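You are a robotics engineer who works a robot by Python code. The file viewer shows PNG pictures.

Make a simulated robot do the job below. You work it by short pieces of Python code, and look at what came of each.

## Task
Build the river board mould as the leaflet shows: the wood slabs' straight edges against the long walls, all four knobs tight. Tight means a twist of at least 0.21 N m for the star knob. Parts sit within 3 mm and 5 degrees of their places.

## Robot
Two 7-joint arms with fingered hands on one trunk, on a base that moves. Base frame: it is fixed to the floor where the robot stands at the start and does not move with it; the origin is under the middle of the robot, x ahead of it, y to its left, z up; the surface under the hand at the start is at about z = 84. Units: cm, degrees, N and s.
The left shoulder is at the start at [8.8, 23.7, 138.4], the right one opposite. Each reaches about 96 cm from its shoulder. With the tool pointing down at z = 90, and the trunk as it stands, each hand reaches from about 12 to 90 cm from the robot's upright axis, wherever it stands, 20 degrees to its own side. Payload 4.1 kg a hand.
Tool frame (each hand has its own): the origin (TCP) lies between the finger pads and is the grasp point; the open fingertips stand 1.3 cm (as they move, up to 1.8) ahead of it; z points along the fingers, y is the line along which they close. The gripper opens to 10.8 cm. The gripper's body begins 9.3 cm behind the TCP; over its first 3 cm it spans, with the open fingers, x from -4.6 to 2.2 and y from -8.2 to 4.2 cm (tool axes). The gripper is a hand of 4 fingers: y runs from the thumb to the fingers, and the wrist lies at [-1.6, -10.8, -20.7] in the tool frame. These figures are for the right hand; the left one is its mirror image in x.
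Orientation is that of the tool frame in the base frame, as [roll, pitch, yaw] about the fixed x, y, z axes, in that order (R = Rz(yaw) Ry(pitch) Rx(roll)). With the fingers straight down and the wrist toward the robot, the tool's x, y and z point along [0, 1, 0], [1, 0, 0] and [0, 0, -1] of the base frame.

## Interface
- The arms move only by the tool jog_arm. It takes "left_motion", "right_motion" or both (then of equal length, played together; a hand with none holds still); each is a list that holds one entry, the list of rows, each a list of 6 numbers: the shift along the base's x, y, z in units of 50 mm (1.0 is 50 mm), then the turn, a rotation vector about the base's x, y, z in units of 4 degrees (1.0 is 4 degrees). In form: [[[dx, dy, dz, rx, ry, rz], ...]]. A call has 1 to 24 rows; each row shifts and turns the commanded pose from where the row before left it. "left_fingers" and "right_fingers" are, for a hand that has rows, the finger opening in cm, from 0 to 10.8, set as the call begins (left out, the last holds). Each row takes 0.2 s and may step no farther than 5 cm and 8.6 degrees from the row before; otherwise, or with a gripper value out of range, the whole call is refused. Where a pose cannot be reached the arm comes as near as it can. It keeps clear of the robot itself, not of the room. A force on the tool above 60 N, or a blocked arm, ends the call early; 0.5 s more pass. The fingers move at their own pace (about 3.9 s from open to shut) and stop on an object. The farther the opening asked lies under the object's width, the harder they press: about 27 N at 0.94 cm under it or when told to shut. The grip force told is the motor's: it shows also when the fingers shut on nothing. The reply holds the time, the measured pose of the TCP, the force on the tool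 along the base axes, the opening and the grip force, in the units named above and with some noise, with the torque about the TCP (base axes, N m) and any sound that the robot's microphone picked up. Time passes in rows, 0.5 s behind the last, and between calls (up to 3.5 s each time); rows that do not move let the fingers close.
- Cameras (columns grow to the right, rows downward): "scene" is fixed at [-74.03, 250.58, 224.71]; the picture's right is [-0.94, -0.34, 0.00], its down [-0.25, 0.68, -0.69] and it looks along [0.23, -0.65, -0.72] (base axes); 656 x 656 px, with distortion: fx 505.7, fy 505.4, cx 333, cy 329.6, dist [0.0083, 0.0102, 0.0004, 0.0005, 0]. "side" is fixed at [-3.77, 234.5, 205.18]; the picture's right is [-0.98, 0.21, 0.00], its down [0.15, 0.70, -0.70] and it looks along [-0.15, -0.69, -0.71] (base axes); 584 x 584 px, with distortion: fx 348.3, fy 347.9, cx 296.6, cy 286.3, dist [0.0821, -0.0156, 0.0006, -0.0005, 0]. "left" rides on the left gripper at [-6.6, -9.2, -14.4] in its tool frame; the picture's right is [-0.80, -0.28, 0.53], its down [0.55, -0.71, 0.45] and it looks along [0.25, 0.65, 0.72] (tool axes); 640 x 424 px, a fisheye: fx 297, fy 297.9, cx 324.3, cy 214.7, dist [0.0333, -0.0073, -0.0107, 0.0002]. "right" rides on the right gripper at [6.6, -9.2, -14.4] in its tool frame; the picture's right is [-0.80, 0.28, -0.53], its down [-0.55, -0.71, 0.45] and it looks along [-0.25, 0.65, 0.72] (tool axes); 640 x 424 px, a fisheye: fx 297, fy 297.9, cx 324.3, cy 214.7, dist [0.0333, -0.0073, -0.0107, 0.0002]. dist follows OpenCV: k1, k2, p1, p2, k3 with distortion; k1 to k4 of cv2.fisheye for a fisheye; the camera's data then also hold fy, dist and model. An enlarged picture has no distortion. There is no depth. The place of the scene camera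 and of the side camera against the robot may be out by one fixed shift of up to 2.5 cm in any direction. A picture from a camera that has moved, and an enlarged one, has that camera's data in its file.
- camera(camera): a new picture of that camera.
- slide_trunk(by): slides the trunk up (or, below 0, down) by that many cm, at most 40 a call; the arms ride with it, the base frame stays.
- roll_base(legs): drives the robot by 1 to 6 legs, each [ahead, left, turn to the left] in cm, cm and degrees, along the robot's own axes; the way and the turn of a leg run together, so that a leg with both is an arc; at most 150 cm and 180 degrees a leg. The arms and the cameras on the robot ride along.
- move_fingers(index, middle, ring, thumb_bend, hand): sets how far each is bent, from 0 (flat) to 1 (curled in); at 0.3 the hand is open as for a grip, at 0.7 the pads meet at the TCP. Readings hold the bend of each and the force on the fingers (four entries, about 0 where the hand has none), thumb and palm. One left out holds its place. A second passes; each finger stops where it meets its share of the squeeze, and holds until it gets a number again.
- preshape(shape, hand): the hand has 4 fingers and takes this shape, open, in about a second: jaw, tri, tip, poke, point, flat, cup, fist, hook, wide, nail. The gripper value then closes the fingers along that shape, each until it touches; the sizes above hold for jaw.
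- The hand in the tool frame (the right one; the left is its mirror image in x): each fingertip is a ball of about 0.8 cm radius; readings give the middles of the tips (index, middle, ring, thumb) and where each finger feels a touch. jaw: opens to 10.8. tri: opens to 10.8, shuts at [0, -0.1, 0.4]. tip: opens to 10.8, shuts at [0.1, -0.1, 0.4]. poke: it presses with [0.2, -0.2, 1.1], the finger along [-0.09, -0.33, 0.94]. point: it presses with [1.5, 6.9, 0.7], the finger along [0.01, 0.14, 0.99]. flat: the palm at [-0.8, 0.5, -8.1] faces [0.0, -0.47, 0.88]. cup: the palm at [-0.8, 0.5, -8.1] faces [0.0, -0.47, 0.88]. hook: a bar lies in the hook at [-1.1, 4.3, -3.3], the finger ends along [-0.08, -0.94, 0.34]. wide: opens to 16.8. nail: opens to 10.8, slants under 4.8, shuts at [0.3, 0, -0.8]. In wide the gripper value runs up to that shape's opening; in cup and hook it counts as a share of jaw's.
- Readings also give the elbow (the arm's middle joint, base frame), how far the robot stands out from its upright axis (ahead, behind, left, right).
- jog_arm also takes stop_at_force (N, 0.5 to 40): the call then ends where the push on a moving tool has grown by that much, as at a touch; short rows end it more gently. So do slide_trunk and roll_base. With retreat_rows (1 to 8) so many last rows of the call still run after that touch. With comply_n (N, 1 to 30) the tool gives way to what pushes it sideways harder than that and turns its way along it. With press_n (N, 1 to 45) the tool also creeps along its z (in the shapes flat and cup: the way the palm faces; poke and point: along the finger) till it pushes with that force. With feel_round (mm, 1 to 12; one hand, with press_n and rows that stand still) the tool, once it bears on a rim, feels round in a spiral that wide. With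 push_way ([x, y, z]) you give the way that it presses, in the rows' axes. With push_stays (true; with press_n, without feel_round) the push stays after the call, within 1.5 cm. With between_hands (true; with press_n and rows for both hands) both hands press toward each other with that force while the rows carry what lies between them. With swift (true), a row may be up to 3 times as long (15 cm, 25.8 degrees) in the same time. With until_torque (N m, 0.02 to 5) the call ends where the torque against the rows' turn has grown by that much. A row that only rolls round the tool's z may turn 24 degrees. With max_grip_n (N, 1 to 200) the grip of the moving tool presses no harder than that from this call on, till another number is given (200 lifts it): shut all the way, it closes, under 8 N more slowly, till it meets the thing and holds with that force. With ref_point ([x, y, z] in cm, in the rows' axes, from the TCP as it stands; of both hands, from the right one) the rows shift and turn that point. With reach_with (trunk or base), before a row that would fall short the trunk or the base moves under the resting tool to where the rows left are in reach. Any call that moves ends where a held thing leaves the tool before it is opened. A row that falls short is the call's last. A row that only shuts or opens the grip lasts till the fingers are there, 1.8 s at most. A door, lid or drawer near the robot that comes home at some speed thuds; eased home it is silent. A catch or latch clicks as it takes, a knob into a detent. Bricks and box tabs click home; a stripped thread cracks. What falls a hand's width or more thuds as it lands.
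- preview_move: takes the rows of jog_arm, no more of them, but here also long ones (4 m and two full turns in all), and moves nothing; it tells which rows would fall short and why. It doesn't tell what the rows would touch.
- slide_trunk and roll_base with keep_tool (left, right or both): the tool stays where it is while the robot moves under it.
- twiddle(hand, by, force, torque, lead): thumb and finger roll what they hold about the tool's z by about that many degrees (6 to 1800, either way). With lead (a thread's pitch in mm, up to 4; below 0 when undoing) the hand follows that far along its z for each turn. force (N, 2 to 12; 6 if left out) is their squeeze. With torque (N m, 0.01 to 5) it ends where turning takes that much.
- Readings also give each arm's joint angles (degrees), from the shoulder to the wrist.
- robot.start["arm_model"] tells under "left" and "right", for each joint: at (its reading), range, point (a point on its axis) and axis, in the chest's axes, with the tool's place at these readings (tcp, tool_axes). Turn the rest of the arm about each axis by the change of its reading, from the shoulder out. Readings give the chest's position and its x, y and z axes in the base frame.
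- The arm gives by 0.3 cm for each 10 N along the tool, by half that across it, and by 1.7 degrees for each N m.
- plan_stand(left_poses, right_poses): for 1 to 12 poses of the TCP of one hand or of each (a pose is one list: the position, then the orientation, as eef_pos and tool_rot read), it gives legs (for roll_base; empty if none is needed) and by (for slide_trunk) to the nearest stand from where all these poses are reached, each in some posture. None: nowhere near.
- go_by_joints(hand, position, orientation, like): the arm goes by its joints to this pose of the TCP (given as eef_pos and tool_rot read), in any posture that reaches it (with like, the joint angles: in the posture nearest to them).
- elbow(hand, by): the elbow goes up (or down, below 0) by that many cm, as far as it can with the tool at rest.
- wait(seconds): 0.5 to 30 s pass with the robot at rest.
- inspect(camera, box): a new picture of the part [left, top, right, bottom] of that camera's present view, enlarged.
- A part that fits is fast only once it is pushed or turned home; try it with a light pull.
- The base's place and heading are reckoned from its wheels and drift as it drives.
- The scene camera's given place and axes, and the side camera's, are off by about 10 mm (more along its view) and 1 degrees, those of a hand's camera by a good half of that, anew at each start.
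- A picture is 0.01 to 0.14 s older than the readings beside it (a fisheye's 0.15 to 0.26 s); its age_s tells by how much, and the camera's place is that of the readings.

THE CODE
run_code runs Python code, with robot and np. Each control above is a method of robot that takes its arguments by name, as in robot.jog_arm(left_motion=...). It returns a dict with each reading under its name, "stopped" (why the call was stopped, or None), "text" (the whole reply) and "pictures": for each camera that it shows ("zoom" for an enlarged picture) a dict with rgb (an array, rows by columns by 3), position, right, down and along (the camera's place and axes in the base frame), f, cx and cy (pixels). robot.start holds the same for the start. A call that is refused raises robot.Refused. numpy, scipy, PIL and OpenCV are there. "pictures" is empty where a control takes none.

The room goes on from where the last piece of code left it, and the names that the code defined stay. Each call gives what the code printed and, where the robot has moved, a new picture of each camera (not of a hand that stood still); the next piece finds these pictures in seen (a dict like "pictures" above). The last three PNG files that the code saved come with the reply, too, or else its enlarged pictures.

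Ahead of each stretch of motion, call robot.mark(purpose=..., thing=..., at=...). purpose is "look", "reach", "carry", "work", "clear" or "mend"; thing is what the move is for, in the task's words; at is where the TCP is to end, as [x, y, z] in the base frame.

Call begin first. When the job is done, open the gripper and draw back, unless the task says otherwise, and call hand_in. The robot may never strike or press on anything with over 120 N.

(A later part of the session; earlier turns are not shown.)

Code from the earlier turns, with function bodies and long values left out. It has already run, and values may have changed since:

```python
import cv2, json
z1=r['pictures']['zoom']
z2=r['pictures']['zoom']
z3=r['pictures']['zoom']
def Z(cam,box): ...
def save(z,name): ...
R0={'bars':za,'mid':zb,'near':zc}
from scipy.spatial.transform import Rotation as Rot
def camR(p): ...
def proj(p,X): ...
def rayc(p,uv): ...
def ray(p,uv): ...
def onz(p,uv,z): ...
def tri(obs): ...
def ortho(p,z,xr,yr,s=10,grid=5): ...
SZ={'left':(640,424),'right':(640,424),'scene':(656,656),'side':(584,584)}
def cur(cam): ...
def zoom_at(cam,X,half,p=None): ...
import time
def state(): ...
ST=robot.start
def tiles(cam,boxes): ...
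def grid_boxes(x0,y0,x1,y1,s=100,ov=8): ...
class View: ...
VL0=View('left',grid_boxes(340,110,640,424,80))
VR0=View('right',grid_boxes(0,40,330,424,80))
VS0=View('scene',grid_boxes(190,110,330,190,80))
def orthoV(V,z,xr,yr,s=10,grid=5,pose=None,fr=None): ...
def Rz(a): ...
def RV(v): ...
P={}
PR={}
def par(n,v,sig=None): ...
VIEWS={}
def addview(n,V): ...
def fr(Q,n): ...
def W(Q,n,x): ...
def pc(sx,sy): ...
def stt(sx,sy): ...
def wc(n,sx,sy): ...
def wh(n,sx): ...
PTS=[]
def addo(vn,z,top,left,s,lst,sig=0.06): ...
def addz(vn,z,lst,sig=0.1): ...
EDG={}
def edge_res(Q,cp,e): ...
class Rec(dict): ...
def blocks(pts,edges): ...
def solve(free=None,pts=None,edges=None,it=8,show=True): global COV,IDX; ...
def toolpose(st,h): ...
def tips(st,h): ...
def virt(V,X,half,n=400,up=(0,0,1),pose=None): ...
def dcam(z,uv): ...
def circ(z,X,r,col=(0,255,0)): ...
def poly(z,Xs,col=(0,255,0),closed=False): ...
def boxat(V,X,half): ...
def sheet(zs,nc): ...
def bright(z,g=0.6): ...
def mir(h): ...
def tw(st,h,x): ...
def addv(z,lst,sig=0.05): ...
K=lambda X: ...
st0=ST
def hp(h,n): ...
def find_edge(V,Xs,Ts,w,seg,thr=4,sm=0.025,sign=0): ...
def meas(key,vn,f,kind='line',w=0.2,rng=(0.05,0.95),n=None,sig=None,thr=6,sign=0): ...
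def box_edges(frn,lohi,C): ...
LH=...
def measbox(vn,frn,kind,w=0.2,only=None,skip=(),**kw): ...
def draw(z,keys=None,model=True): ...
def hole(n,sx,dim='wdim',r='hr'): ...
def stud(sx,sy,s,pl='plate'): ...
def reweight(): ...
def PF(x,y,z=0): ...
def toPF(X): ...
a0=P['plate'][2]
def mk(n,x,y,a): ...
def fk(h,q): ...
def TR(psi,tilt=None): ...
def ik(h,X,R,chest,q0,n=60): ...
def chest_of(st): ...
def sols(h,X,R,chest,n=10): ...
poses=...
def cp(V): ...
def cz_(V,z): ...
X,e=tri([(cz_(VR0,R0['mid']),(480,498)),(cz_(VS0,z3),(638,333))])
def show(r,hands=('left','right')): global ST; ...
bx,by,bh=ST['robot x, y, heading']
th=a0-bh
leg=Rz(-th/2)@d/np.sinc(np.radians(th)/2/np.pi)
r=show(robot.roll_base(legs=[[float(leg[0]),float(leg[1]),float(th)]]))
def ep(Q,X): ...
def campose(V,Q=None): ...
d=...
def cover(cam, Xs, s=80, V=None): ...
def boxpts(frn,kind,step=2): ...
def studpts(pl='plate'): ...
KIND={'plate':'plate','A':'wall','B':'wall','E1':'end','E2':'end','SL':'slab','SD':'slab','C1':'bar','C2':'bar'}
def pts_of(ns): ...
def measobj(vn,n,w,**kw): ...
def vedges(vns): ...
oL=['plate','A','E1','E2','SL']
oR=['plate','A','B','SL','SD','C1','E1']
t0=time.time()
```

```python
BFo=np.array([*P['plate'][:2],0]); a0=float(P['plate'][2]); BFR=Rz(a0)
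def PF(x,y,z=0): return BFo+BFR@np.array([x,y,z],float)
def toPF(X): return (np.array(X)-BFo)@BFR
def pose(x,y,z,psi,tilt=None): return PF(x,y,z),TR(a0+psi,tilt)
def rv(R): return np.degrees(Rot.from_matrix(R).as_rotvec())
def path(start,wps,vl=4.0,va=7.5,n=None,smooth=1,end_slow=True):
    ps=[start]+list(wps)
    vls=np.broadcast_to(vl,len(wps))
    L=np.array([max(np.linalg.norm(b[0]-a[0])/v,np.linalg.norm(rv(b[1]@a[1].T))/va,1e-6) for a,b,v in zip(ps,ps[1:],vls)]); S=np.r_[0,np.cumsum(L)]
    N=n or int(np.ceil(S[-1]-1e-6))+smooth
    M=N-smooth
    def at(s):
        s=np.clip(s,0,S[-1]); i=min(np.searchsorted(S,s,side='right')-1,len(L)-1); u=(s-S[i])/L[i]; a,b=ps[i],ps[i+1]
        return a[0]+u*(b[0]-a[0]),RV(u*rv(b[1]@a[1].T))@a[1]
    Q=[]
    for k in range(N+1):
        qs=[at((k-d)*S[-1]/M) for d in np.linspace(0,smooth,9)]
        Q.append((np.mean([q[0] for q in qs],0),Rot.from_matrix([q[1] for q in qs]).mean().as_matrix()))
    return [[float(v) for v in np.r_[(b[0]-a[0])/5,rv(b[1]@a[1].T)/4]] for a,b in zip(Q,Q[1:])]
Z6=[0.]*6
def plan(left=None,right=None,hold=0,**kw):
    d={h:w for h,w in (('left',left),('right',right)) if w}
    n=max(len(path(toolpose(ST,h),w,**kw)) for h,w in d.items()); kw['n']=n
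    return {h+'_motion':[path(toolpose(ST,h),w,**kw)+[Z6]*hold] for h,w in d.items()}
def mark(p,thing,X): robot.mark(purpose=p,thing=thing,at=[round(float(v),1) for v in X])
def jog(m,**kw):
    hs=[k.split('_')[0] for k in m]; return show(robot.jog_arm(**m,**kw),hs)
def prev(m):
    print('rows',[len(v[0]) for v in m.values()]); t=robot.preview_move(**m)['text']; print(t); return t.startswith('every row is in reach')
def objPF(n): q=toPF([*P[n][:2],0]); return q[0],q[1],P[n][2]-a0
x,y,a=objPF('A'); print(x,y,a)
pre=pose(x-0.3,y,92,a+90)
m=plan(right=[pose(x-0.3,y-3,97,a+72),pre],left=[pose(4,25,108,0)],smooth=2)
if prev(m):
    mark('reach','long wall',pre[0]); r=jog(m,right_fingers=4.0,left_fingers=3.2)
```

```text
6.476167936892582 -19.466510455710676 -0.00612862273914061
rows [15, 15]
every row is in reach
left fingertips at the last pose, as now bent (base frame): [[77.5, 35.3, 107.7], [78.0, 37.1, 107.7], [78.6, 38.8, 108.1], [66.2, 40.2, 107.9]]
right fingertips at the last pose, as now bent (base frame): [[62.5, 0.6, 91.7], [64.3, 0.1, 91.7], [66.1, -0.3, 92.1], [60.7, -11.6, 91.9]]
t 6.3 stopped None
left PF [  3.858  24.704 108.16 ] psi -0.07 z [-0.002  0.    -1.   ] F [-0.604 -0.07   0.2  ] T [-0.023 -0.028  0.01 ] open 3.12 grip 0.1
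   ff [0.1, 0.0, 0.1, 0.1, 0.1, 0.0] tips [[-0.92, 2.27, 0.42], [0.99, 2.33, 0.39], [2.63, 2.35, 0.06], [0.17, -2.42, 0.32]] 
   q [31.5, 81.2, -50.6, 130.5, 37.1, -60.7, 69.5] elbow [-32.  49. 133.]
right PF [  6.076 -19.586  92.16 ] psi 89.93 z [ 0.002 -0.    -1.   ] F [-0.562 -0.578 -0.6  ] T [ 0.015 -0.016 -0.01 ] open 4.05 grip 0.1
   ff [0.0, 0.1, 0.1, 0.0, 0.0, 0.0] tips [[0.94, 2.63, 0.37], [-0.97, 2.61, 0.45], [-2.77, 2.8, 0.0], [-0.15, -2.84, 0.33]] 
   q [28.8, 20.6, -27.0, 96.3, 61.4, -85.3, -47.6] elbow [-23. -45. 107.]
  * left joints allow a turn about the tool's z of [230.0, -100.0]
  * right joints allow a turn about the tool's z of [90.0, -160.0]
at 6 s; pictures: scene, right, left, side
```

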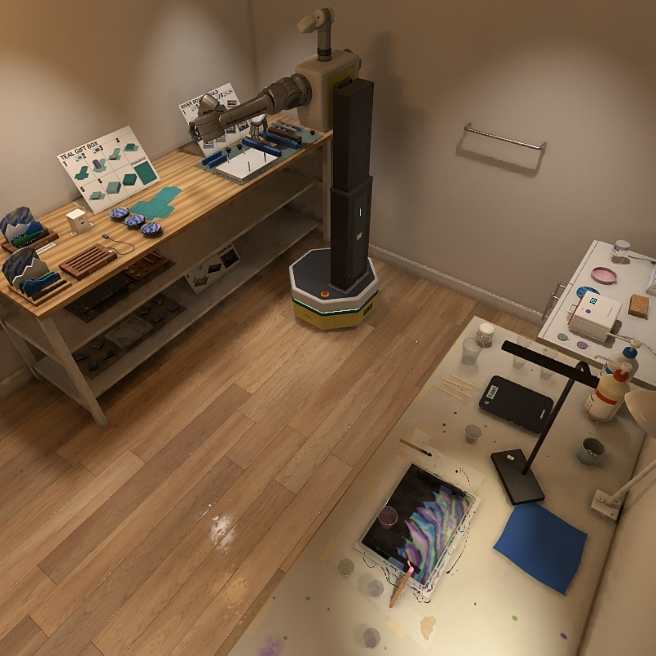

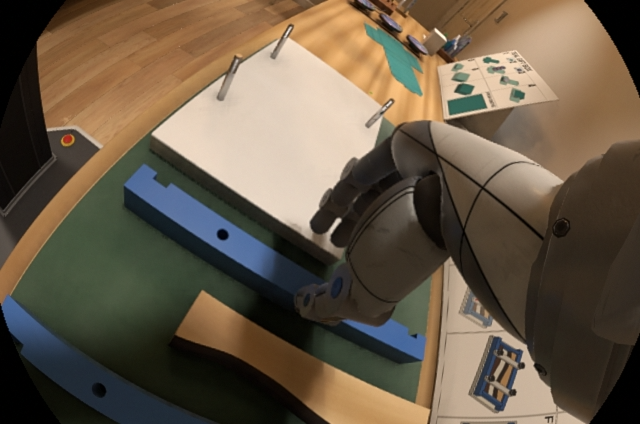

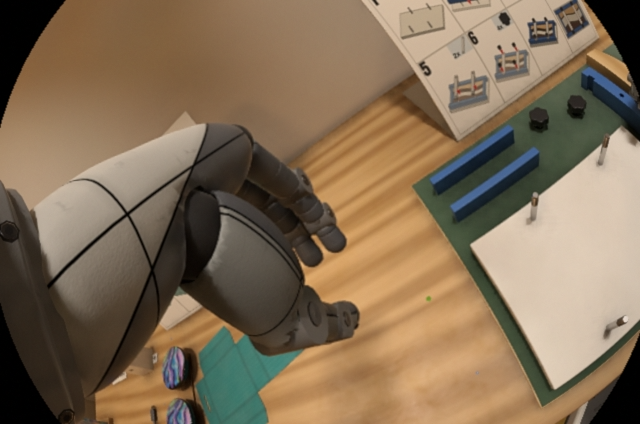

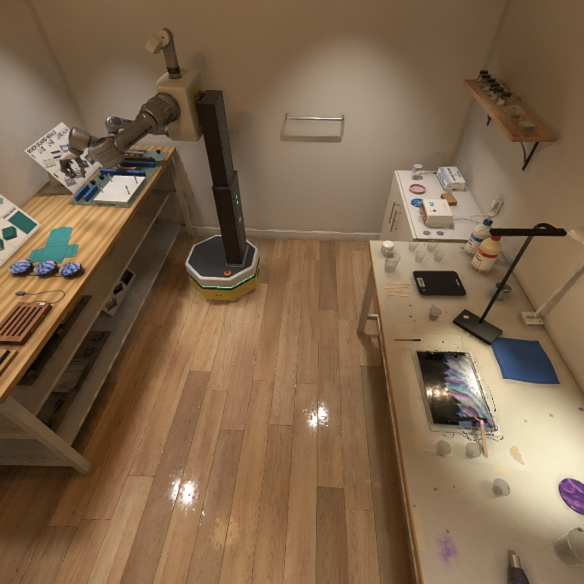

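```python
HANDPOLY=np.array([(305,228),(318,195),(350,152),(398,118),(440,116),(560,170),(640,130),(700,130),(700,480),(540,480),(520,355),(445,262),(408,292),(388,330),(335,328),(298,322),(290,292),(330,270),(325,245)],np.float32)
def unmasked(V,D):
    if V.cam not in('left','right') or not len(D): return D
    p=dict(V.p); p.update(position=np.zeros(3),right=np.array([1.,0,0]),down=np.array([0,1.,0]),along=np.array([0,0,1.]))
    uv=proj(p,D)
    if V.cam=='left': uv[:,0]=652-uv[:,0]
    return D[[cv2.pointPolygonTest(HANDPOLY,(float(u),float(v)),False)<0 for u,v in uv]]
_fe=find_edge
def find_edge(V,*a,**k): return unmasked(V,_fe(V,*a,**k))
par('str',[0.31])
def studtop(sx,sy,pl='plate'): return lambda Q:(W(Q,pl,[sx*Q['stud'][0],sy*Q['stud'][1],Q['pdim'][2]+Q['stud'][2]]),np.array([0,0,1.]),Q['str'][0])
def newview(name,cam,objs,ws=(0.4,0.2,0.12),extra=()):
    addview(name,cover(cam,pts_of(objs)+list(extra)))
    for w in ws:
        for n in objs: measobj(name,n,w)
        reweight()
        if cam in('left','right'):
            keep=PR['v_'+name]; PR['v_'+name]=(np.zeros(6),np.ones(6)*0.2)
            solve(['v_'+name],[],vedges([name]),show=['v_'+name] if w==ws[-1] else False); PR['v_'+name]=keep
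    return VIEWS[name]
V=newview('R2','right',['plate','A','B','SL']); V2=newview('L2','left',['plate','E1','E2'])
solve(show=['cam_left','cam_right','zmat','plate','pdim','stud','A','wdim','ep0']+[n for n in P if n.startswith('v_')])
save(draw(virt(V,PF(0,-15,87),24,1000,up=(0,1,0))),'a.png')
out=[]
for vn,sx,sy in (('R2',-1,-1),('R2',-1,1),('R2',1,1),('L2',-1,1),('L1',1,1),('L1',1,-1)):
    c,nr,rr=studtop(sx,sy)(P); z=virt(VIEWS[vn],c-[0,0,0.5],1.5,400,up=(0,0,1)); an=np.linspace(0,6.283,30)
    poly(z,c+rr*np.stack([np.cos(an),np.sin(an),0*an],1)); out.append(z)
save(sheet(out,3),'b.png')
```

```text
v_R2 [ 0.108  0.024  0.126 -0.113 -0.182  0.   ] +- [0.019 0.013 0.008 0.028 0.041 0.022]
v_L2 [ 0.141  0.024  0.054 -0.038  0.072 -0.076] +- [0.041 0.067 0.031 0.082 0.064 0.057]
cam_left [-0.572  0.059  0.943  0.175 -0.223 -0.478] +- [0.037 0.034 0.048 0.048 0.042 0.034]
cam_right [ 0.411  0.599 -0.904 -0.004 -0.226  0.237] +- [0.031 0.031 0.042 0.042 0.034 0.035]
v_L0 [-0.025  0.027  0.031 -0.031 -0.08  -0.002] +- [0.018 0.018 0.017 0.026 0.024 0.024]
v_R0 [ 0.013  0.002 -0.012  0.01   0.033  0.037] +- [0.017 0.018 0.017 0.025 0.024 0.023]
zmat [84.997] +- [0.062]
plate [ 61.259  15.014 -16.018] +- [0.029 0.025 0.05 ]
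pdim [ 9.952 14.962  1.986] +- [0.011 0.014 0.023]
stud [7.982 6.491 5.601 0.387] +- [0.007 0.006 0.039 0.003]
A [ 62.112  -5.5   -16.021] +- [0.025 0.02  0.052]
wdim [14.452  1.193  3.063  6.49 ] +- [0.013 0.002 0.021 0.006]
ep0 [-0.21   0.017 -0.013  0.018 -0.035 -0.256] +- [0.043 0.05  0.023 0.021 0.02  0.026]
v_L1 [-0.033 -0.028 -0.037  0.057  0.015  0.018] +- [0.016 0.017 0.016 0.024 0.023 0.023]
v_R1 [-0.014 -0.015 -0.026  0.017 -0.01  -0.035] +- [0.018 0.018 0.016 0.024 0.024 0.021]
v_R2 [ 0.002  0.013  0.038 -0.027 -0.025 -0.001] +- [0.019 0.019 0.017 0.025 0.026 0.023]
v_L2 [ 0.057  0.001  0.008 -0.025  0.064 -0.017] +- [0.017 0.018 0.017 0.025 0.025 0.025]
at 6 s; pictures: a.png, b.png
```

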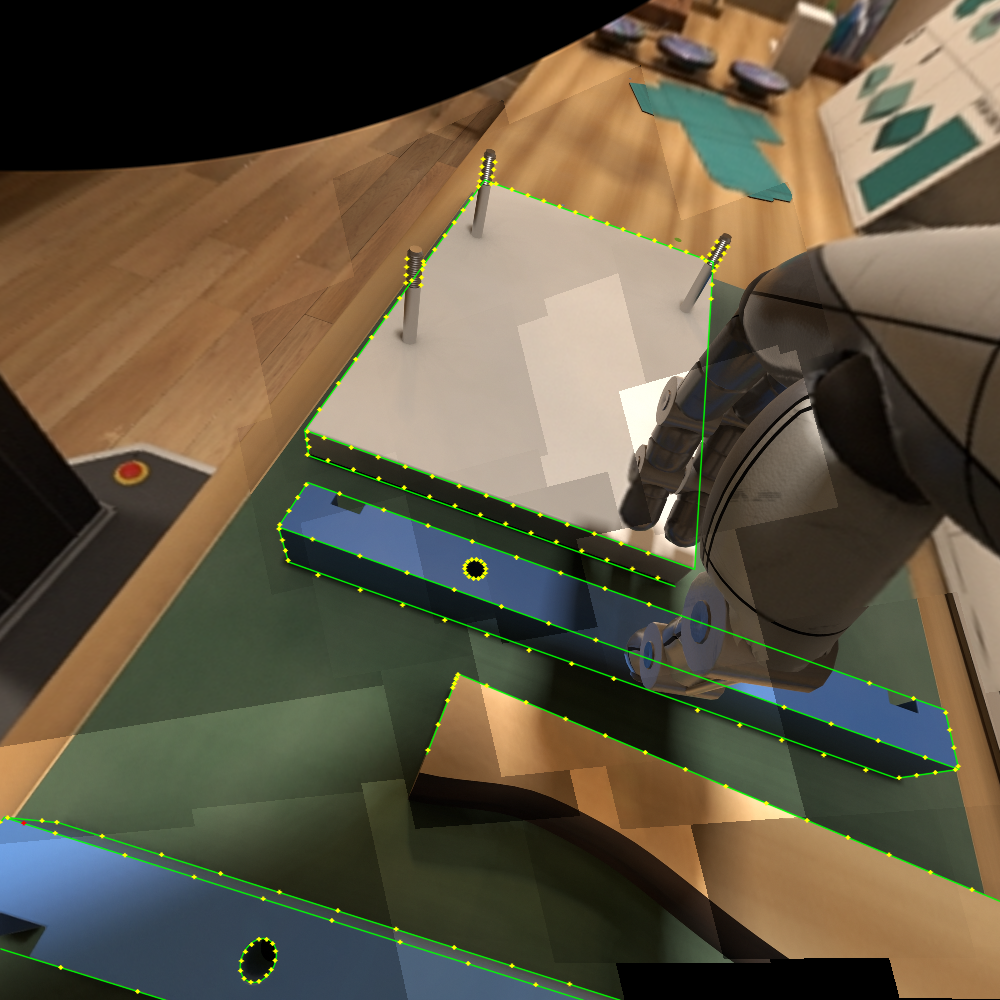

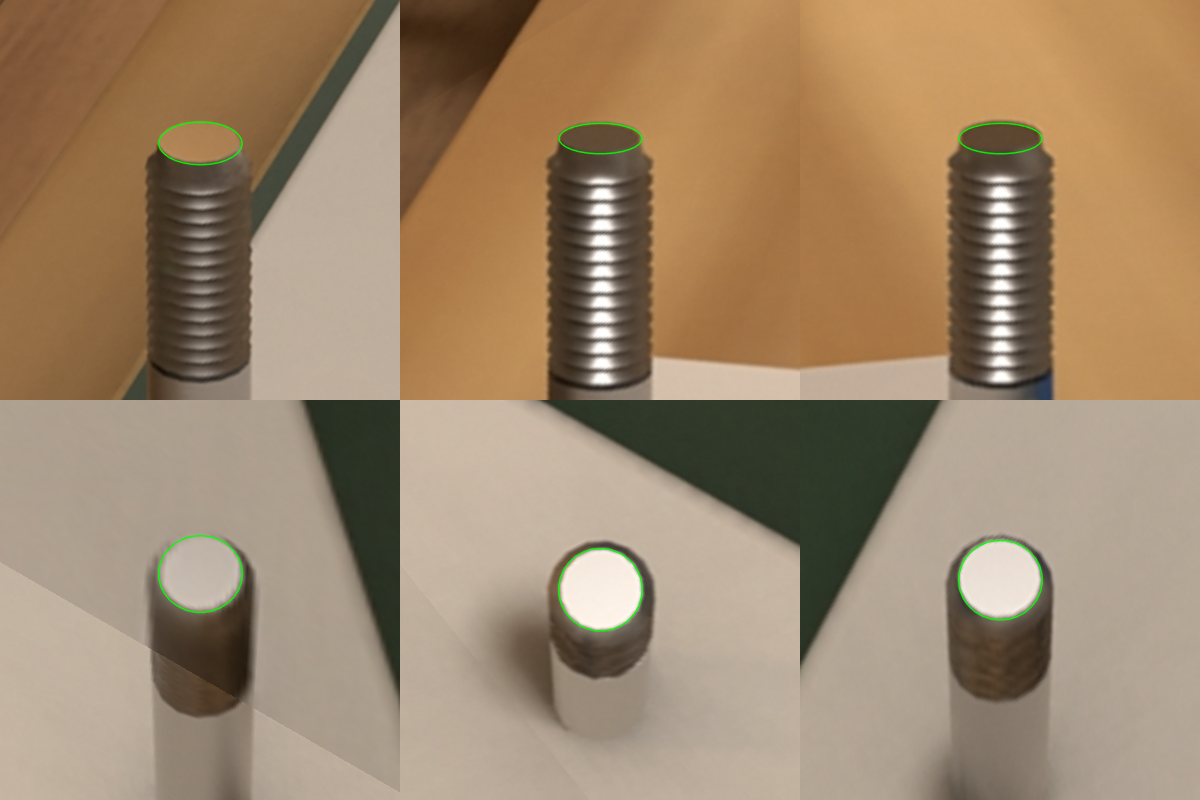

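```python
VS=np.array([.035,.035,.035,.05,.05,.05])
for n in P:
    if n.startswith('v_'): PR[n]=(np.zeros(6),VS)
def addview(n,V):
    V.name=n; VIEWS[n]=V
    if V.cam in('left','right'): par('v_'+n,[0]*6,VS)
def meastops(vn,pl='plate',w=0.07,which=None):
    for sx,sy in which or [(1,1),(1,-1),(-1,1),(-1,-1)]: meas(('stud',sx,sy,'top'),vn,studtop(sx,sy,pl),'circ',w,n=10,thr=10)
for vn in ('L0','L1','L2','R2'): meastops(vn)
solve(show=['cam_left','cam_right','zmat','plate','pdim','stud','A','wdim','str'])
x,y,a=objPF('A')
g=pose(x-0.3,y+0.05,87.1,a+90)
mark('reach','long wall',g[0])
r=jog(plan(right=[g],vl=1.6))
if r['stopped'] is None and np.linalg.norm(r['right_contact_force'])<3:
    r=jog({'right_motion':[[Z6,Z6]]},right_fingers=0)
```

```text
cam_left [-0.557  0.077  0.941  0.215 -0.228 -0.484] +- [0.045 0.041 0.056 0.052 0.048 0.045]
cam_right [ 0.4    0.592 -0.92  -0.02  -0.209  0.248] +- [0.037 0.039 0.05  0.05  0.042 0.044]
zmat [84.998] +- [0.073]
plate [ 61.253  15.002 -16.044] +- [0.039 0.034 0.058]
pdim [ 9.95  14.958  1.984] +- [0.013 0.017 0.023]
stud [7.982 6.49  5.611 0.387] +- [0.009 0.007 0.014 0.003]
A [ 62.099  -5.511 -16.048] +- [0.036 0.029 0.061]
wdim [14.452  1.193  3.066  6.49 ] +- [0.016 0.002 0.021 0.007]
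str [0.308] +- [0.003]
t 7.7 stopped None
right PF [  6.151 -19.45   86.94 ] psi 89.94 z [-0. -0. -1.] F [ 0.344 -0.109 -0.2  ] T [ 0.025 -0.014  0.01 ] open 4.04 grip 0.1
   ff [0.1, 0.2, 0.1, 0.0, 0.1, 0.0] tips [[0.94, 2.63, 0.37], [-0.97, 2.61, 0.45], [-2.77, 2.8, 0.0], [-0.15, -2.84, 0.33]] 
   q [27.6, 19.1, -29.1, 89.4, 60.1, -80.0, -53.0] elbow [-24. -45. 107.]
  * right joints allow a turn about the tool's z of [80.0, -150.0]
t 9.8 stopped None
right PF [  6.134 -19.465  86.92 ] psi 89.94 z [-0. -0. -1.] F [-0.578  0.562  0.5  ] T [0.019 0.006 0.04 ] open 1.8 grip 27.3
   ff [14.0, 8.1, 3.6, 0.0, 25.6, 0.0] tips [[0.76, 1.62, 0.38], [-0.99, 1.6, 0.36], [-2.8, 1.5, -0.02], [-0.1, -1.79, 0.23]] 
   q [27.6, 19.1, -29.1, 89.4, 60.2, -80.0, -53.0] elbow [-24. -45. 107.]
  * left_mean force [-0.06, 0.09, 0.05]
  * right_mean force [0.15, -0.02, 0.21]
  * right_touch [[0.79, 1.05, 0.46], [-1.0, 1.07, 0.36], [-2.75, 1.09, -0.02], [-0.16, -1.3, 0.31]]
  * right joints allow a turn about the tool's z of [80.0, -150.0]
at 10 s; pictures: scene, right, side
```

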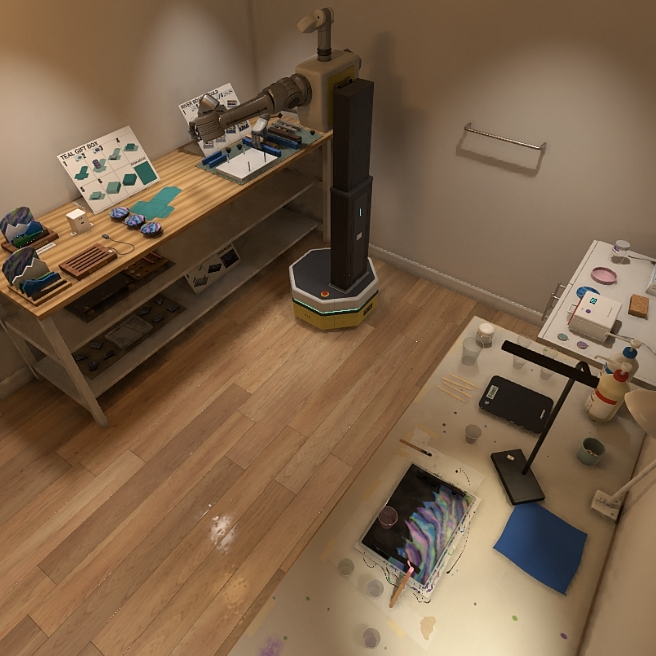

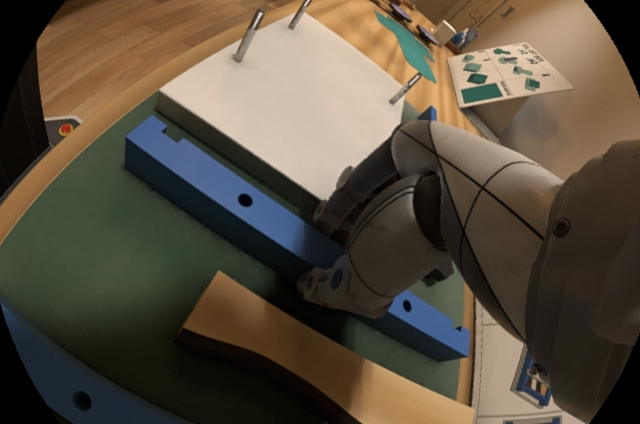

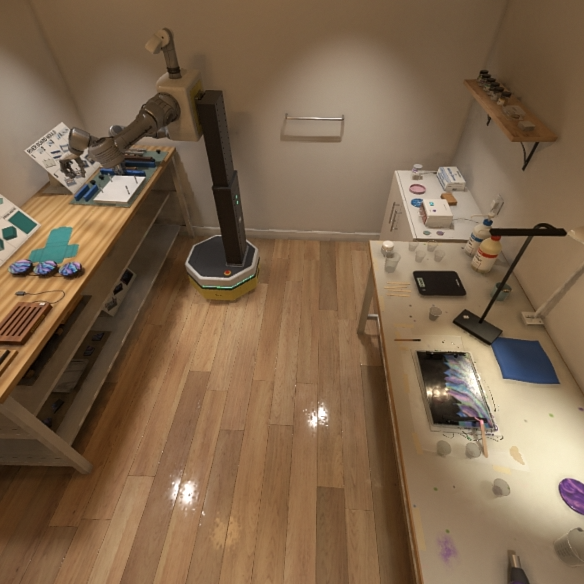

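```python
def rel(h,n):
    t,R=toolpose(ST,h); o,Ro=fr(P,n); return R.T@(o-t),R.T@Ro
def tool_for(re,o,Ro): R=Ro@re[1].T; return o-R@re[0],R
def held(name,h,re,kind):
    t,R=toolpose(ST,h); par(name,list(t+R@re[0])+list(Rot.from_matrix(R@re[1]).as_euler('xyz',degrees=True)),[1,1,1,6,6,6]); KIND[name]=kind
def up(p,dz): return p[0]+[0,0,dz],p[1]
reA=rel('right','A'); zp=P['zmat'][0]+P['pdim'][2]
goal=tool_for(reA,PF(-8,0,zp),Rz(a0-90)); t0=toolpose(ST,'right')
hov=up(goal,6.6)
m=plan(right=[up(t0,6),pose(4.5,-18,97,80),up(goal,7.6),hov],vl=[2.5,3,3.5,1],va=7,smooth=2,hold=1)
if prev(m):
    mark('carry','long wall',goal[0]); r=jog(m)
```

```text
rows [20]
every row is in reach
right fingertips at the last pose, as now bent (base frame): [[55.5, 17.8, 95.2], [55.0, 16.1, 95.2], [54.5, 14.3, 95.6], [52.0, 17.9, 95.3]]
t 14.3 stopped None
right PF [-8.049  0.421 95.76 ] psi 0.04 z [ 0.003 -0.002 -1.   ] F [ 0.303 -0.329 -1.2  ] T [0.014 0.025 0.   ] open 1.76 grip 26.8
   ff [14.0, 7.8, 3.3, 0.1, 25.3, 0.0] tips [[0.91, 1.56, 0.41], [-0.99, 1.6, 0.36], [-2.8, 1.5, -0.02], [-0.1, -1.79, 0.23]] 
   q [22.5, -1.3, -67.4, 106.3, -16.5, -103.5, 69.2] elbow [-30. -30. 102.]
  * right_touch [[0.87, 1.08, 0.37], [-0.97, 1.07, 0.44], [-2.71, 1.14, -0.01], [-0.03, -1.3, 0.37]]
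  * right joints allow a turn about the tool's z of [10.0, -290.0]
at 14 s; pictures: scene, right, side
```

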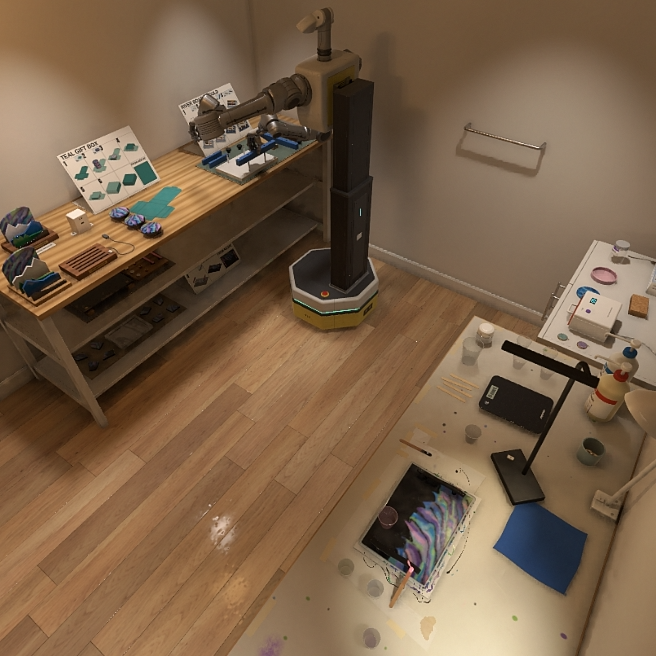

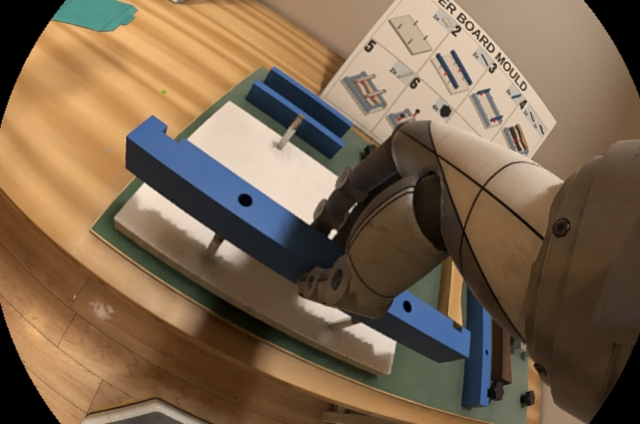

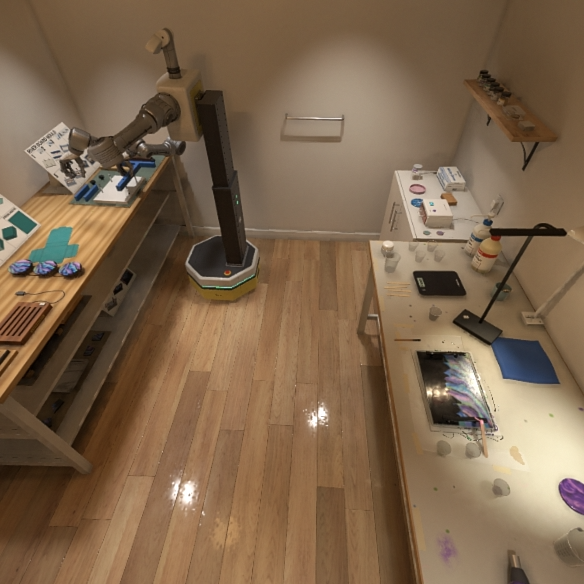

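```python
OCC=['plate','A1','B','E1','E2','SL','SD','C1','C2']
def visible(C,Xs,own=None):
    ok=np.ones(len(Xs),bool)
    for n in OCC:
        if n==own: continue
        lo,hi=[np.array(v,float) for v in LH[KIND[n]](P)]; o,R=fr(P,n); c=(C-o)@R; d=(Xs-o)@R-c; L=np.linalg.norm(d,axis=1); d=d/L[:,None]
        t1=(lo-0.12-c)/d; t2=(hi+0.12-c)/d; tn=np.minimum(t1,t2).max(1); tf=np.maximum(t1,t2).min(1)
        ok&=~((tn<tf)&(tn<L-0.45))
    return ok
OWN=[None]
def find_edge(V,Xs,Ts,*a,**k):
    ok=visible(campose(V)[0],Xs,OWN[0])
    if not ok.any(): return np.zeros((0,3))
    return unmasked(V,_fe(V,Xs[ok],Ts[ok],*a,**k))
_meas=meas
def meas(key,*a,**k): OWN[0]=key[0]; return _meas(key,*a,**k)
def loose(names,s=0.15):
    for n in names:
        if 'v_'+n in P: PR['v_'+n]=(np.zeros(6),np.ones(6)*s if s else VS)
def fitheld(name,views,ws=(0.35,0.2,0.1),free=()):
    # views: {viewname:(cam,[static objects])}
    for vn,(cam,objs) in views.items():
        if vn not in VIEWS: addview(vn,cover(cam,pts_of(objs+[name]),s=100 if cam in('left','right') else 70))
    loose(views,0.07)
    for w in ws:
        for vn,(cam,objs) in views.items():
            for n in objs+[name]:
                measobj(vn,n,w)
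                if KIND[n]=='plate' and w<0.15 and cam in('left','right'): meastops(vn,n)
        reweight(); solve([name]+list(free)+['v_'+v for v in views],[],vedges(views),show=([name]+list(free)+['v_'+v for v in views]) if w==ws[-1] else False)
def rep(name):
    o,R=fr(P,name); print(name,'PF',toPF(o),'rpy',Rot.from_matrix(BFR.T@R).as_euler('xyz',degrees=True))
held('A1','right',reA,'wall'); rep('A1')
fitheld('A1',{'R3':('right',['plate','E1']),'L3':('left',['plate','E1']),'S3':('scene',['plate'])})
rep('A1'); rep('plate')
for sx in (1,-1): print('hole bottom',toPF(W(P,'A1',[sx*P['wdim'][3],0,0])),'stud',toPF(studtop(-1,-sx)(P)[0]))
save(draw(virt(VIEWS['R3'],PF(-6,2,92),20,1000,up=(1,0,0))),'a.png')
save(draw(virt(VIEWS['L3'],PF(-2,6,90),18,800,up=(1,0,0))),'b.png')
save(draw(virt(VIEWS['S3'],PF(-2,0,90),18,800)),'c.png')
```

```text
A1 PF [-8.069  0.11  93.838] rpy [  0.2    -0.1   -89.916]
A1 [  53.433   17.118   93.633   -0.282   -0.333 -107.204] +- [0.011 0.012 0.01  0.166 0.047 0.04 ]
v_R3 [ 0.082  0.055 -0.127  0.084  0.047  0.041] +- [0.02  0.017 0.014 0.028 0.036 0.031]
v_L3 [ 0.071  0.027 -0.115  0.015  0.06  -0.067] +- [0.024 0.03  0.021 0.037 0.039 0.037]
A1 PF [-8.135 -0.136 93.633] rpy [ -0.282  -0.333 -91.172]
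plate PF [-0.036 -0.01  84.998] rpy [ 0.     0.    -0.012]
hole bottom [-8.268 -6.624 93.671] stud [-8.019 -6.499 92.593]
hole bottom [-8.003  6.353 93.595] stud [-8.017  6.482 92.593]
at 14 s; pictures: a.png, b.png, c.png
```

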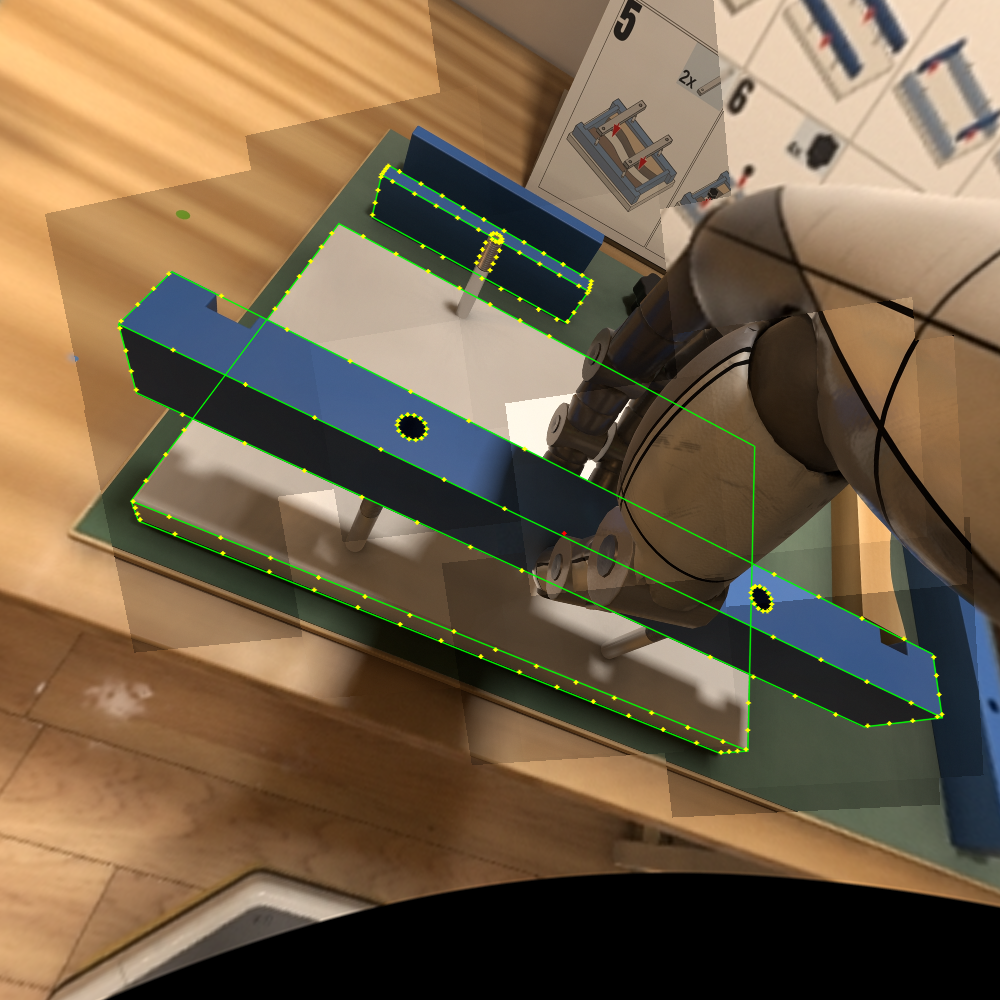

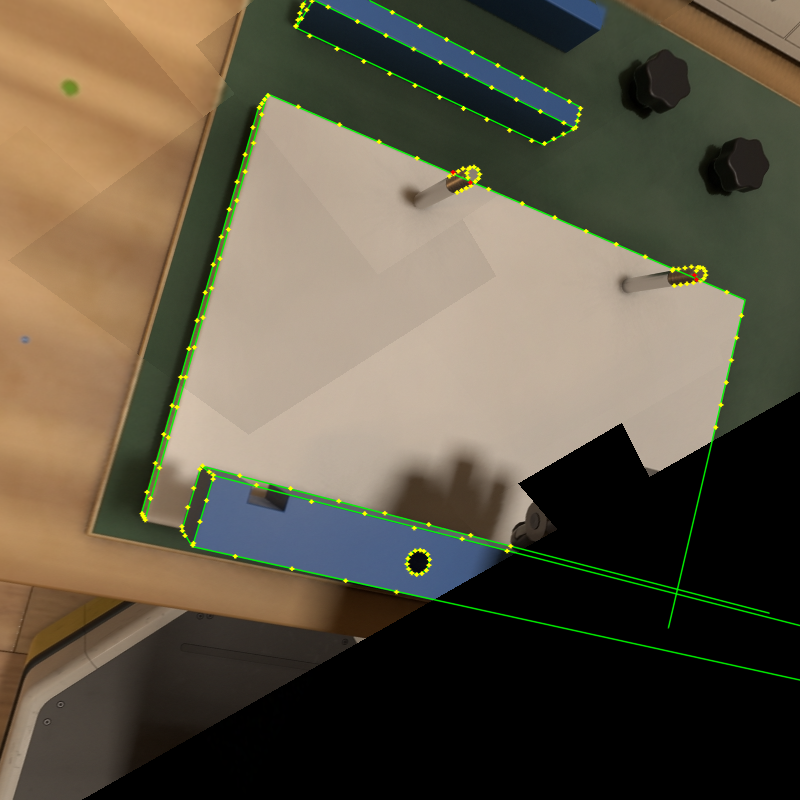

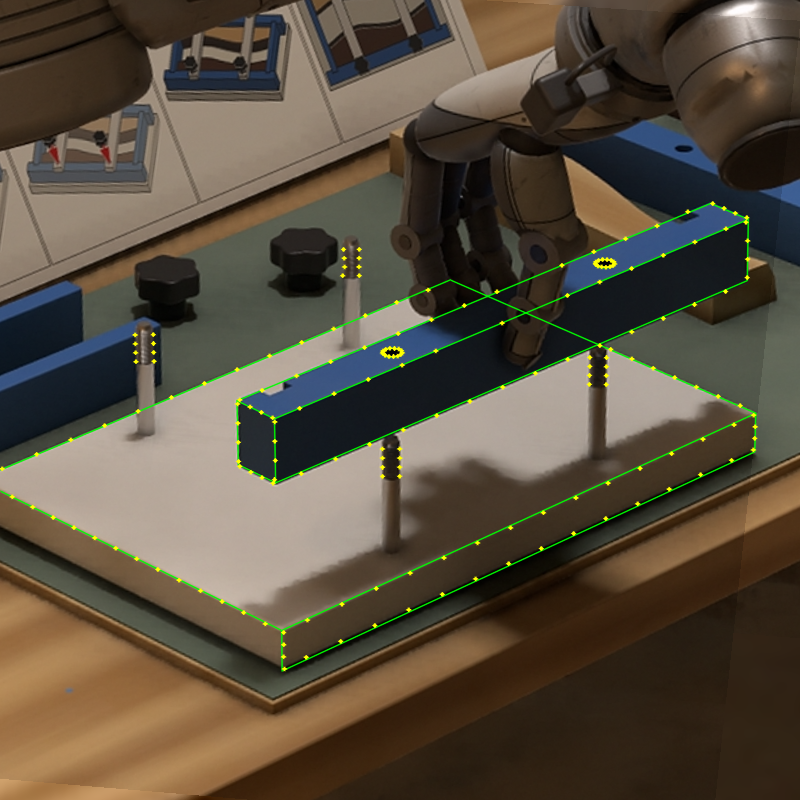

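```python
TC={}
for h,V in (('left',VL0),('right',VR0)):
    t,R=toolpose(st0,h); TC[h]=(R.T@(V.p['position']-t),R.T@V.R0); print(TC[h][0])
def tool_from_cam(p,h):
    U,_,Wt=np.linalg.svd(camR(p)); R=U@Wt@TC[h][1].T; return p['position']-R@TC[h][0],R
for h in ('right','left'):
    print(h,'reply',toPF(toolpose(ST,h)[0]))
    for nm,p in (('replypic',ST['pictures'].get(h)),('view',VIEWS[h[0].upper()+'3'].p),('view2',VIEWS[h[0].upper()+'2'].p),('now',cur(h))):
        if p is not None: t,R=tool_from_cam(p,h); print('  ',nm,toPF(t),rv(R@toolpose(ST,h)[1].T))
print(ST['robot x, y, heading'],ST['chest position'],ST['chest axes'])
print(VIEWS['R2'].st['robot x, y, heading'],VIEWS['R2'].st['chest position'],VIEWS['R2'].st['chest axes'])
```

```text
[ -6.694  -9.237 -14.514]
[  6.536  -9.194 -14.374]
right reply [-8.049  0.421 95.76 ]
   view [-7.944  0.338 95.647] [ 0.04   0.055 -0.034]
   view2 [  6.047 -19.546  92.234] [ 0.003  0.2   89.745]
   now [-7.944  0.338 95.647] [ 0.04   0.055 -0.034]
left reply [  3.858  24.704 108.12 ]
   view [  4.029  24.952 108.174] [0.094 0.015 0.003]
   view2 [  4.026  24.951 108.219] [ 0.1   -0.01  -0.009]
   now [  4.029  24.952 108.174] [0.094 0.015 0.003]
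[8.33, 18.62, -16.1] [8.58, 19.12, 137.37] [[0.9607, -0.2776, -0.003], [0.2775, 0.9607, -0.0022], [0.0035, 0.0013, 1.0]]
[8.33, 18.62, -16.1] [8.54, 19.01, 137.52] [[0.9607, -0.2775, -0.0034], [0.2775, 0.9607, -0.0011], [0.0036, 0.0001, 1.0]]
at 14 s; pictures: none, as the robot has not moved
```

```python
for h in TC: TC[h]=(np.array([6.6,-9.2,-14.4])*mir(h),TC[h][1])
def tool_vis(vn):
    V=VIEWS[vn]; h=V.cam; d=P['v_'+vn]; R=V.R0@RV(d[3:])@TC[h][1].T; return V.p['position']+V.R0@d[:3]-R@TC[h][0],R
CMD={'right':tool_vis('R3'),'left':tool_vis('L3')}
for h in CMD: print(h,toPF(CMD[h][0]))
def plan(left=None,right=None,hold=0,**kw):
    d={h:w for h,w in (('left',left),('right',right)) if w}
    n=max(len(path(CMD[h],w,**kw)) for h,w in d.items()); kw['n']=n
    return {h+'_motion':[path(CMD[h],w,**kw)+[Z6]*hold] for h,w in d.items()}
def resync(h):
    a=toolpose(ST,h); b=tool_from_cam(cur(h),h); CMD[h]=((a[0]+b[0])/2,Rot.from_matrix([a[1],b[1]]).mean().as_matrix())
def jog(m,**kw):
    hs=[k.split('_')[0] for k in m]; r=show(robot.jog_arm(**m,**kw),hs)
    for h in hs:
        t,R=CMD[h]
        for row in m[h+'_motion'][0]: t=t+5*np.array(row[:3]); R=RV(4*np.array(row[3:]))@R
        CMD[h]=(t,R); print('   cmd',toPF(t))
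        if r['stopped'] or 'press_n' in kw or 'comply_n' in kw or np.linalg.norm(t-toolpose(r,h)[0])>0.5: resync(h); print('   resync',toPF(CMD[h][0]))
    return r
def lower(h,goal,steps,ncorr=1):
    # straight down along the goal's vertical; the side error is taken out in the first rows
    t,R=CMD[h]; d=goal[0]-t; w=rv(goal[1]@R.T); print('corr',d@BFR,w@BFR,'sum steps',sum(steps))
    rows=[[d[0]/ncorr/5*(i<ncorr),d[1]/ncorr/5*(i<ncorr),-s/5]+list(w/ncorr/4*(i<ncorr)) for i,s in enumerate(steps)]
    return {h+'_motion':[[[float(v) for v in r] for r in rows]]}
def rel(h,n):
    t,R=CMD[h]; o,Ro=fr(P,n); return R.T@(o-t),R.T@Ro
reA=rel('right','A1')
goal=tool_for(reA,W(P,'plate',[-P['stud'][0],0,P['pdim'][2]]),Rz(P['plate'][2]-90))
m=lower('right',goal,[0.35,0.3,0.2,0.2,0.2,0.2,0.3]+[0.5]*9+[0.25,0.15,0.1],2)
mark('carry','long wall',goal[0]); r=jog(m,stop_at_force=6)
```

```text
right [-8.011  0.214 95.745]
left [  3.875  24.767 108.31 ]
corr [ 0.1    0.117 -6.649] [ 0.33  -0.285  1.161] sum steps 6.75
t 17.0 stopped stopped in row 11 (right hand): the force on the tool changed by as much as was asked; the commanded pose now lies on the row's line, as far along as the tool got
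right PF [-7.93   0.549 92.83 ] psi 1.04 z [ 0.005  0.011 -1.   ] F [ 2.073  0.388 -2.6  ] T [-0.021 -0.037 -0.05 ] open 1.76 grip 27.3
   ff [14.2, 8.9, 3.3, 0.1, 24.9, 0.1] tips [[0.91, 1.56, 0.41], [-0.92, 1.56, 0.43], [-2.8, 1.5, -0.02], [-0.07, -1.86, 0.33]] 
   q [20.8, 0.0, -68.2, 103.6, -17.0, -98.2, 70.2] elbow [-31. -31. 102.]
  * right_touch [[0.98, 1.19, 0.38], [-0.86, 1.07, 0.42], [-2.7, 1.1, -0.05], [-0.1, -1.3, 0.25]]
  * right joints allow a turn about the tool's z of [10.0, -290.0]
  * stopped in row 11 (right hand) the force on the tool changed by as much as was asked; the commanded pose now lies on the row's line, as far along as the tool got
   cmd [-7.911  0.331 88.995]
   resync [-7.958  0.466 92.827]
at 17 s; pictures: scene, right, side
```

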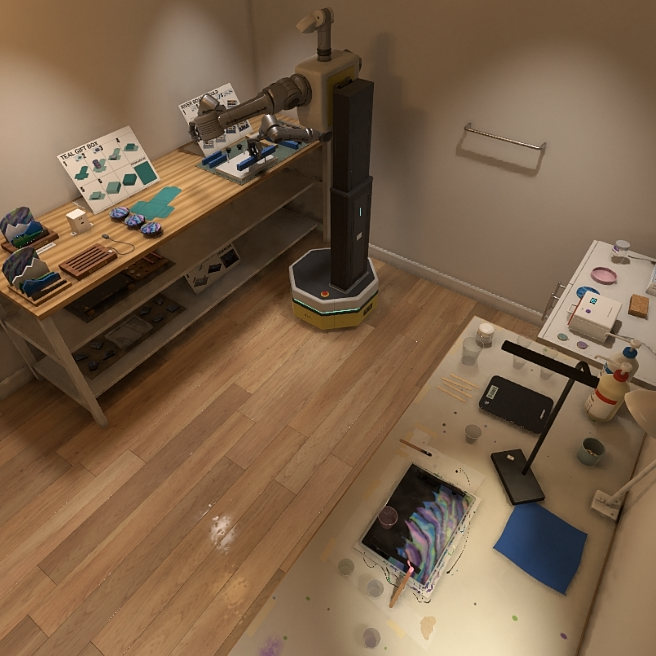

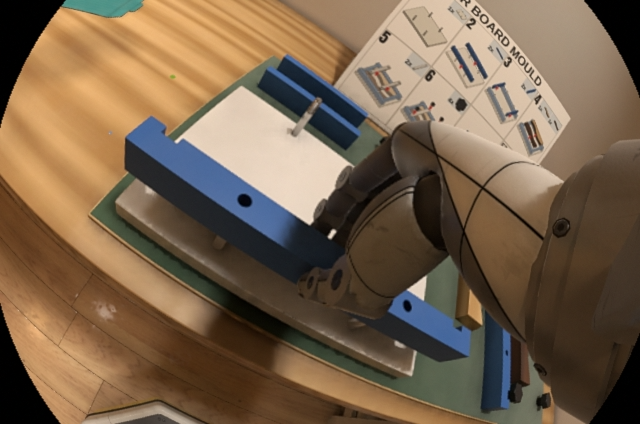

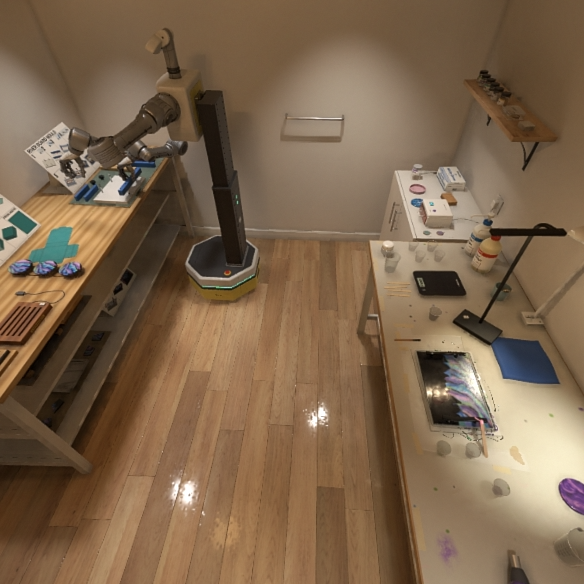

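```python
PL=['plate']
def newplate(n):
    par(n,P[PL[0]].copy(),[0.5,0.5,2]); KIND[n]='plate'; OCC[OCC.index(PL[0])]=n; PL[0]=n
def swap(a,b): OCC[OCC.index(a)]=b
held('A2','right',reA,'wall'); swap('A1','A2'); newplate('plate2')
fitheld('A2',{'R4':('right',['plate2','E1','E2']),'L4':('left',['plate2','E1','E2'])},free=['plate2'])
rep('A2'); rep('plate2'); print(toPF(tool_vis('R4')[0]))
for sx in (1,-1): print('hole bottom',toPF(W(P,'A2',[sx*P['wdim'][3],0,0])),'stud',toPF(studtop(-1,-sx,'plate2')(P)[0]))
save(sheet([bright(virt(VIEWS['L4'],PF(-8,6.5,93.7),1.5,500,up=(1,0,0))),draw(virt(VIEWS['R4'],PF(-6,2,92),18,500,up=(1,0,0)))],2),'a.png')
```

```text
A2 [  53.568   17.287   90.766   -0.216    0.278 -105.874] +- [0.014 0.018 0.019 0.176 0.071 0.051]
plate2 [ 61.263  15.016 -16.084] +- [0.01  0.014 0.058]
v_R4 [ 0.054 -0.063  0.003 -0.005 -0.039 -0.024] +- [0.027 0.026 0.017 0.038 0.04  0.038]
v_L4 [ 0.076  0.039  0.001  0.011  0.092 -0.034] +- [0.026 0.033 0.028 0.042 0.043 0.039]
A2 PF [-8.052  0.063 90.766] rpy [ -0.216   0.278 -89.842]
plate2 PF [-0.029  0.006 84.998] rpy [ 0.     0.    -0.053]
[-7.929  0.383 92.873]
hole bottom [-8.034 -6.426 90.735] stud [-8.017 -6.477 92.593]
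hole bottom [-8.07   6.553 90.797] stud [-8.005  6.504 92.593]
at 17 s; pictures: a.png
```

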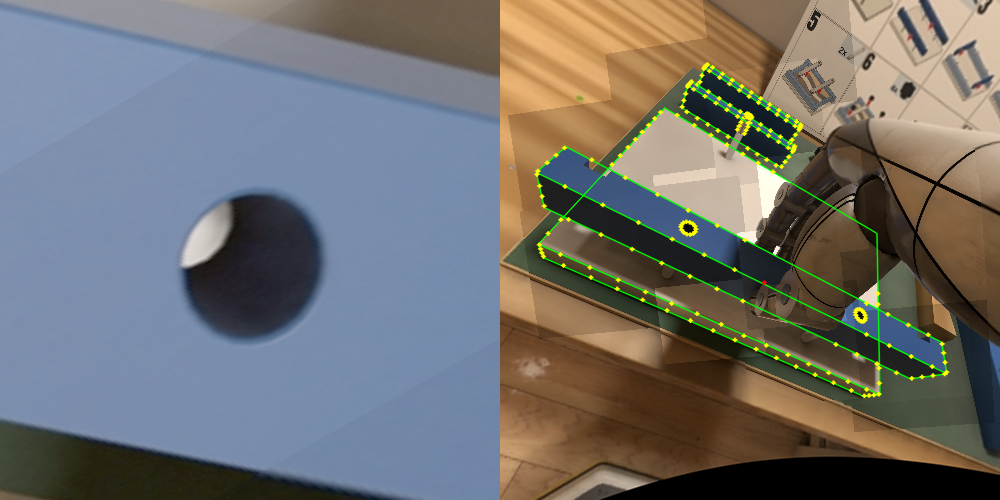

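```python
CMD['right']=tool_vis('R4'); reA=rel('right','A2')
goal=tool_for(reA,W(P,'plate2',[-P['stud'][0]+0.02,0,P['pdim'][2]]),Rz(P['plate2'][2]-90))
m=lower('right',goal,[0.4]+[0.5]*6+[0.25,0.15,0.1],2)
r=jog(m,stop_at_force=12)
```

```text
corr [ 0.054 -0.04  -3.785] [-0.278 -0.216 -0.211] sum steps 3.9
t 19.5 stopped None
right PF [-7.655  0.389 89.14 ] psi 0.94 z [ 0.007  0.002 -1.   ] F [-3.037  0.791  3.7  ] T [ 0.038  0.084 -0.01 ] open 1.76 grip 27.2
   ff [12.8, 8.0, 3.6, 0.1, 27.1, 0.1] tips [[0.91, 1.56, 0.41], [-0.92, 1.56, 0.43], [-2.69, 1.7, -0.07], [-0.05, -1.76, 0.3]] 
   q [19.4, 0.7, -69.3, 98.6, -18.1, -92.7, 72.2] elbow [-32. -32. 101.]
  * right_touch [[0.89, 1.11, 0.36], [-0.88, 1.06, 0.41], [-2.66, 1.01, -0.1], [-0.11, -1.35, 0.31]]
  * right joints allow a turn about the tool's z of [10.0, -280.0]
   cmd [-7.875  0.342 88.973]
at 20 s; pictures: scene, right, side
```

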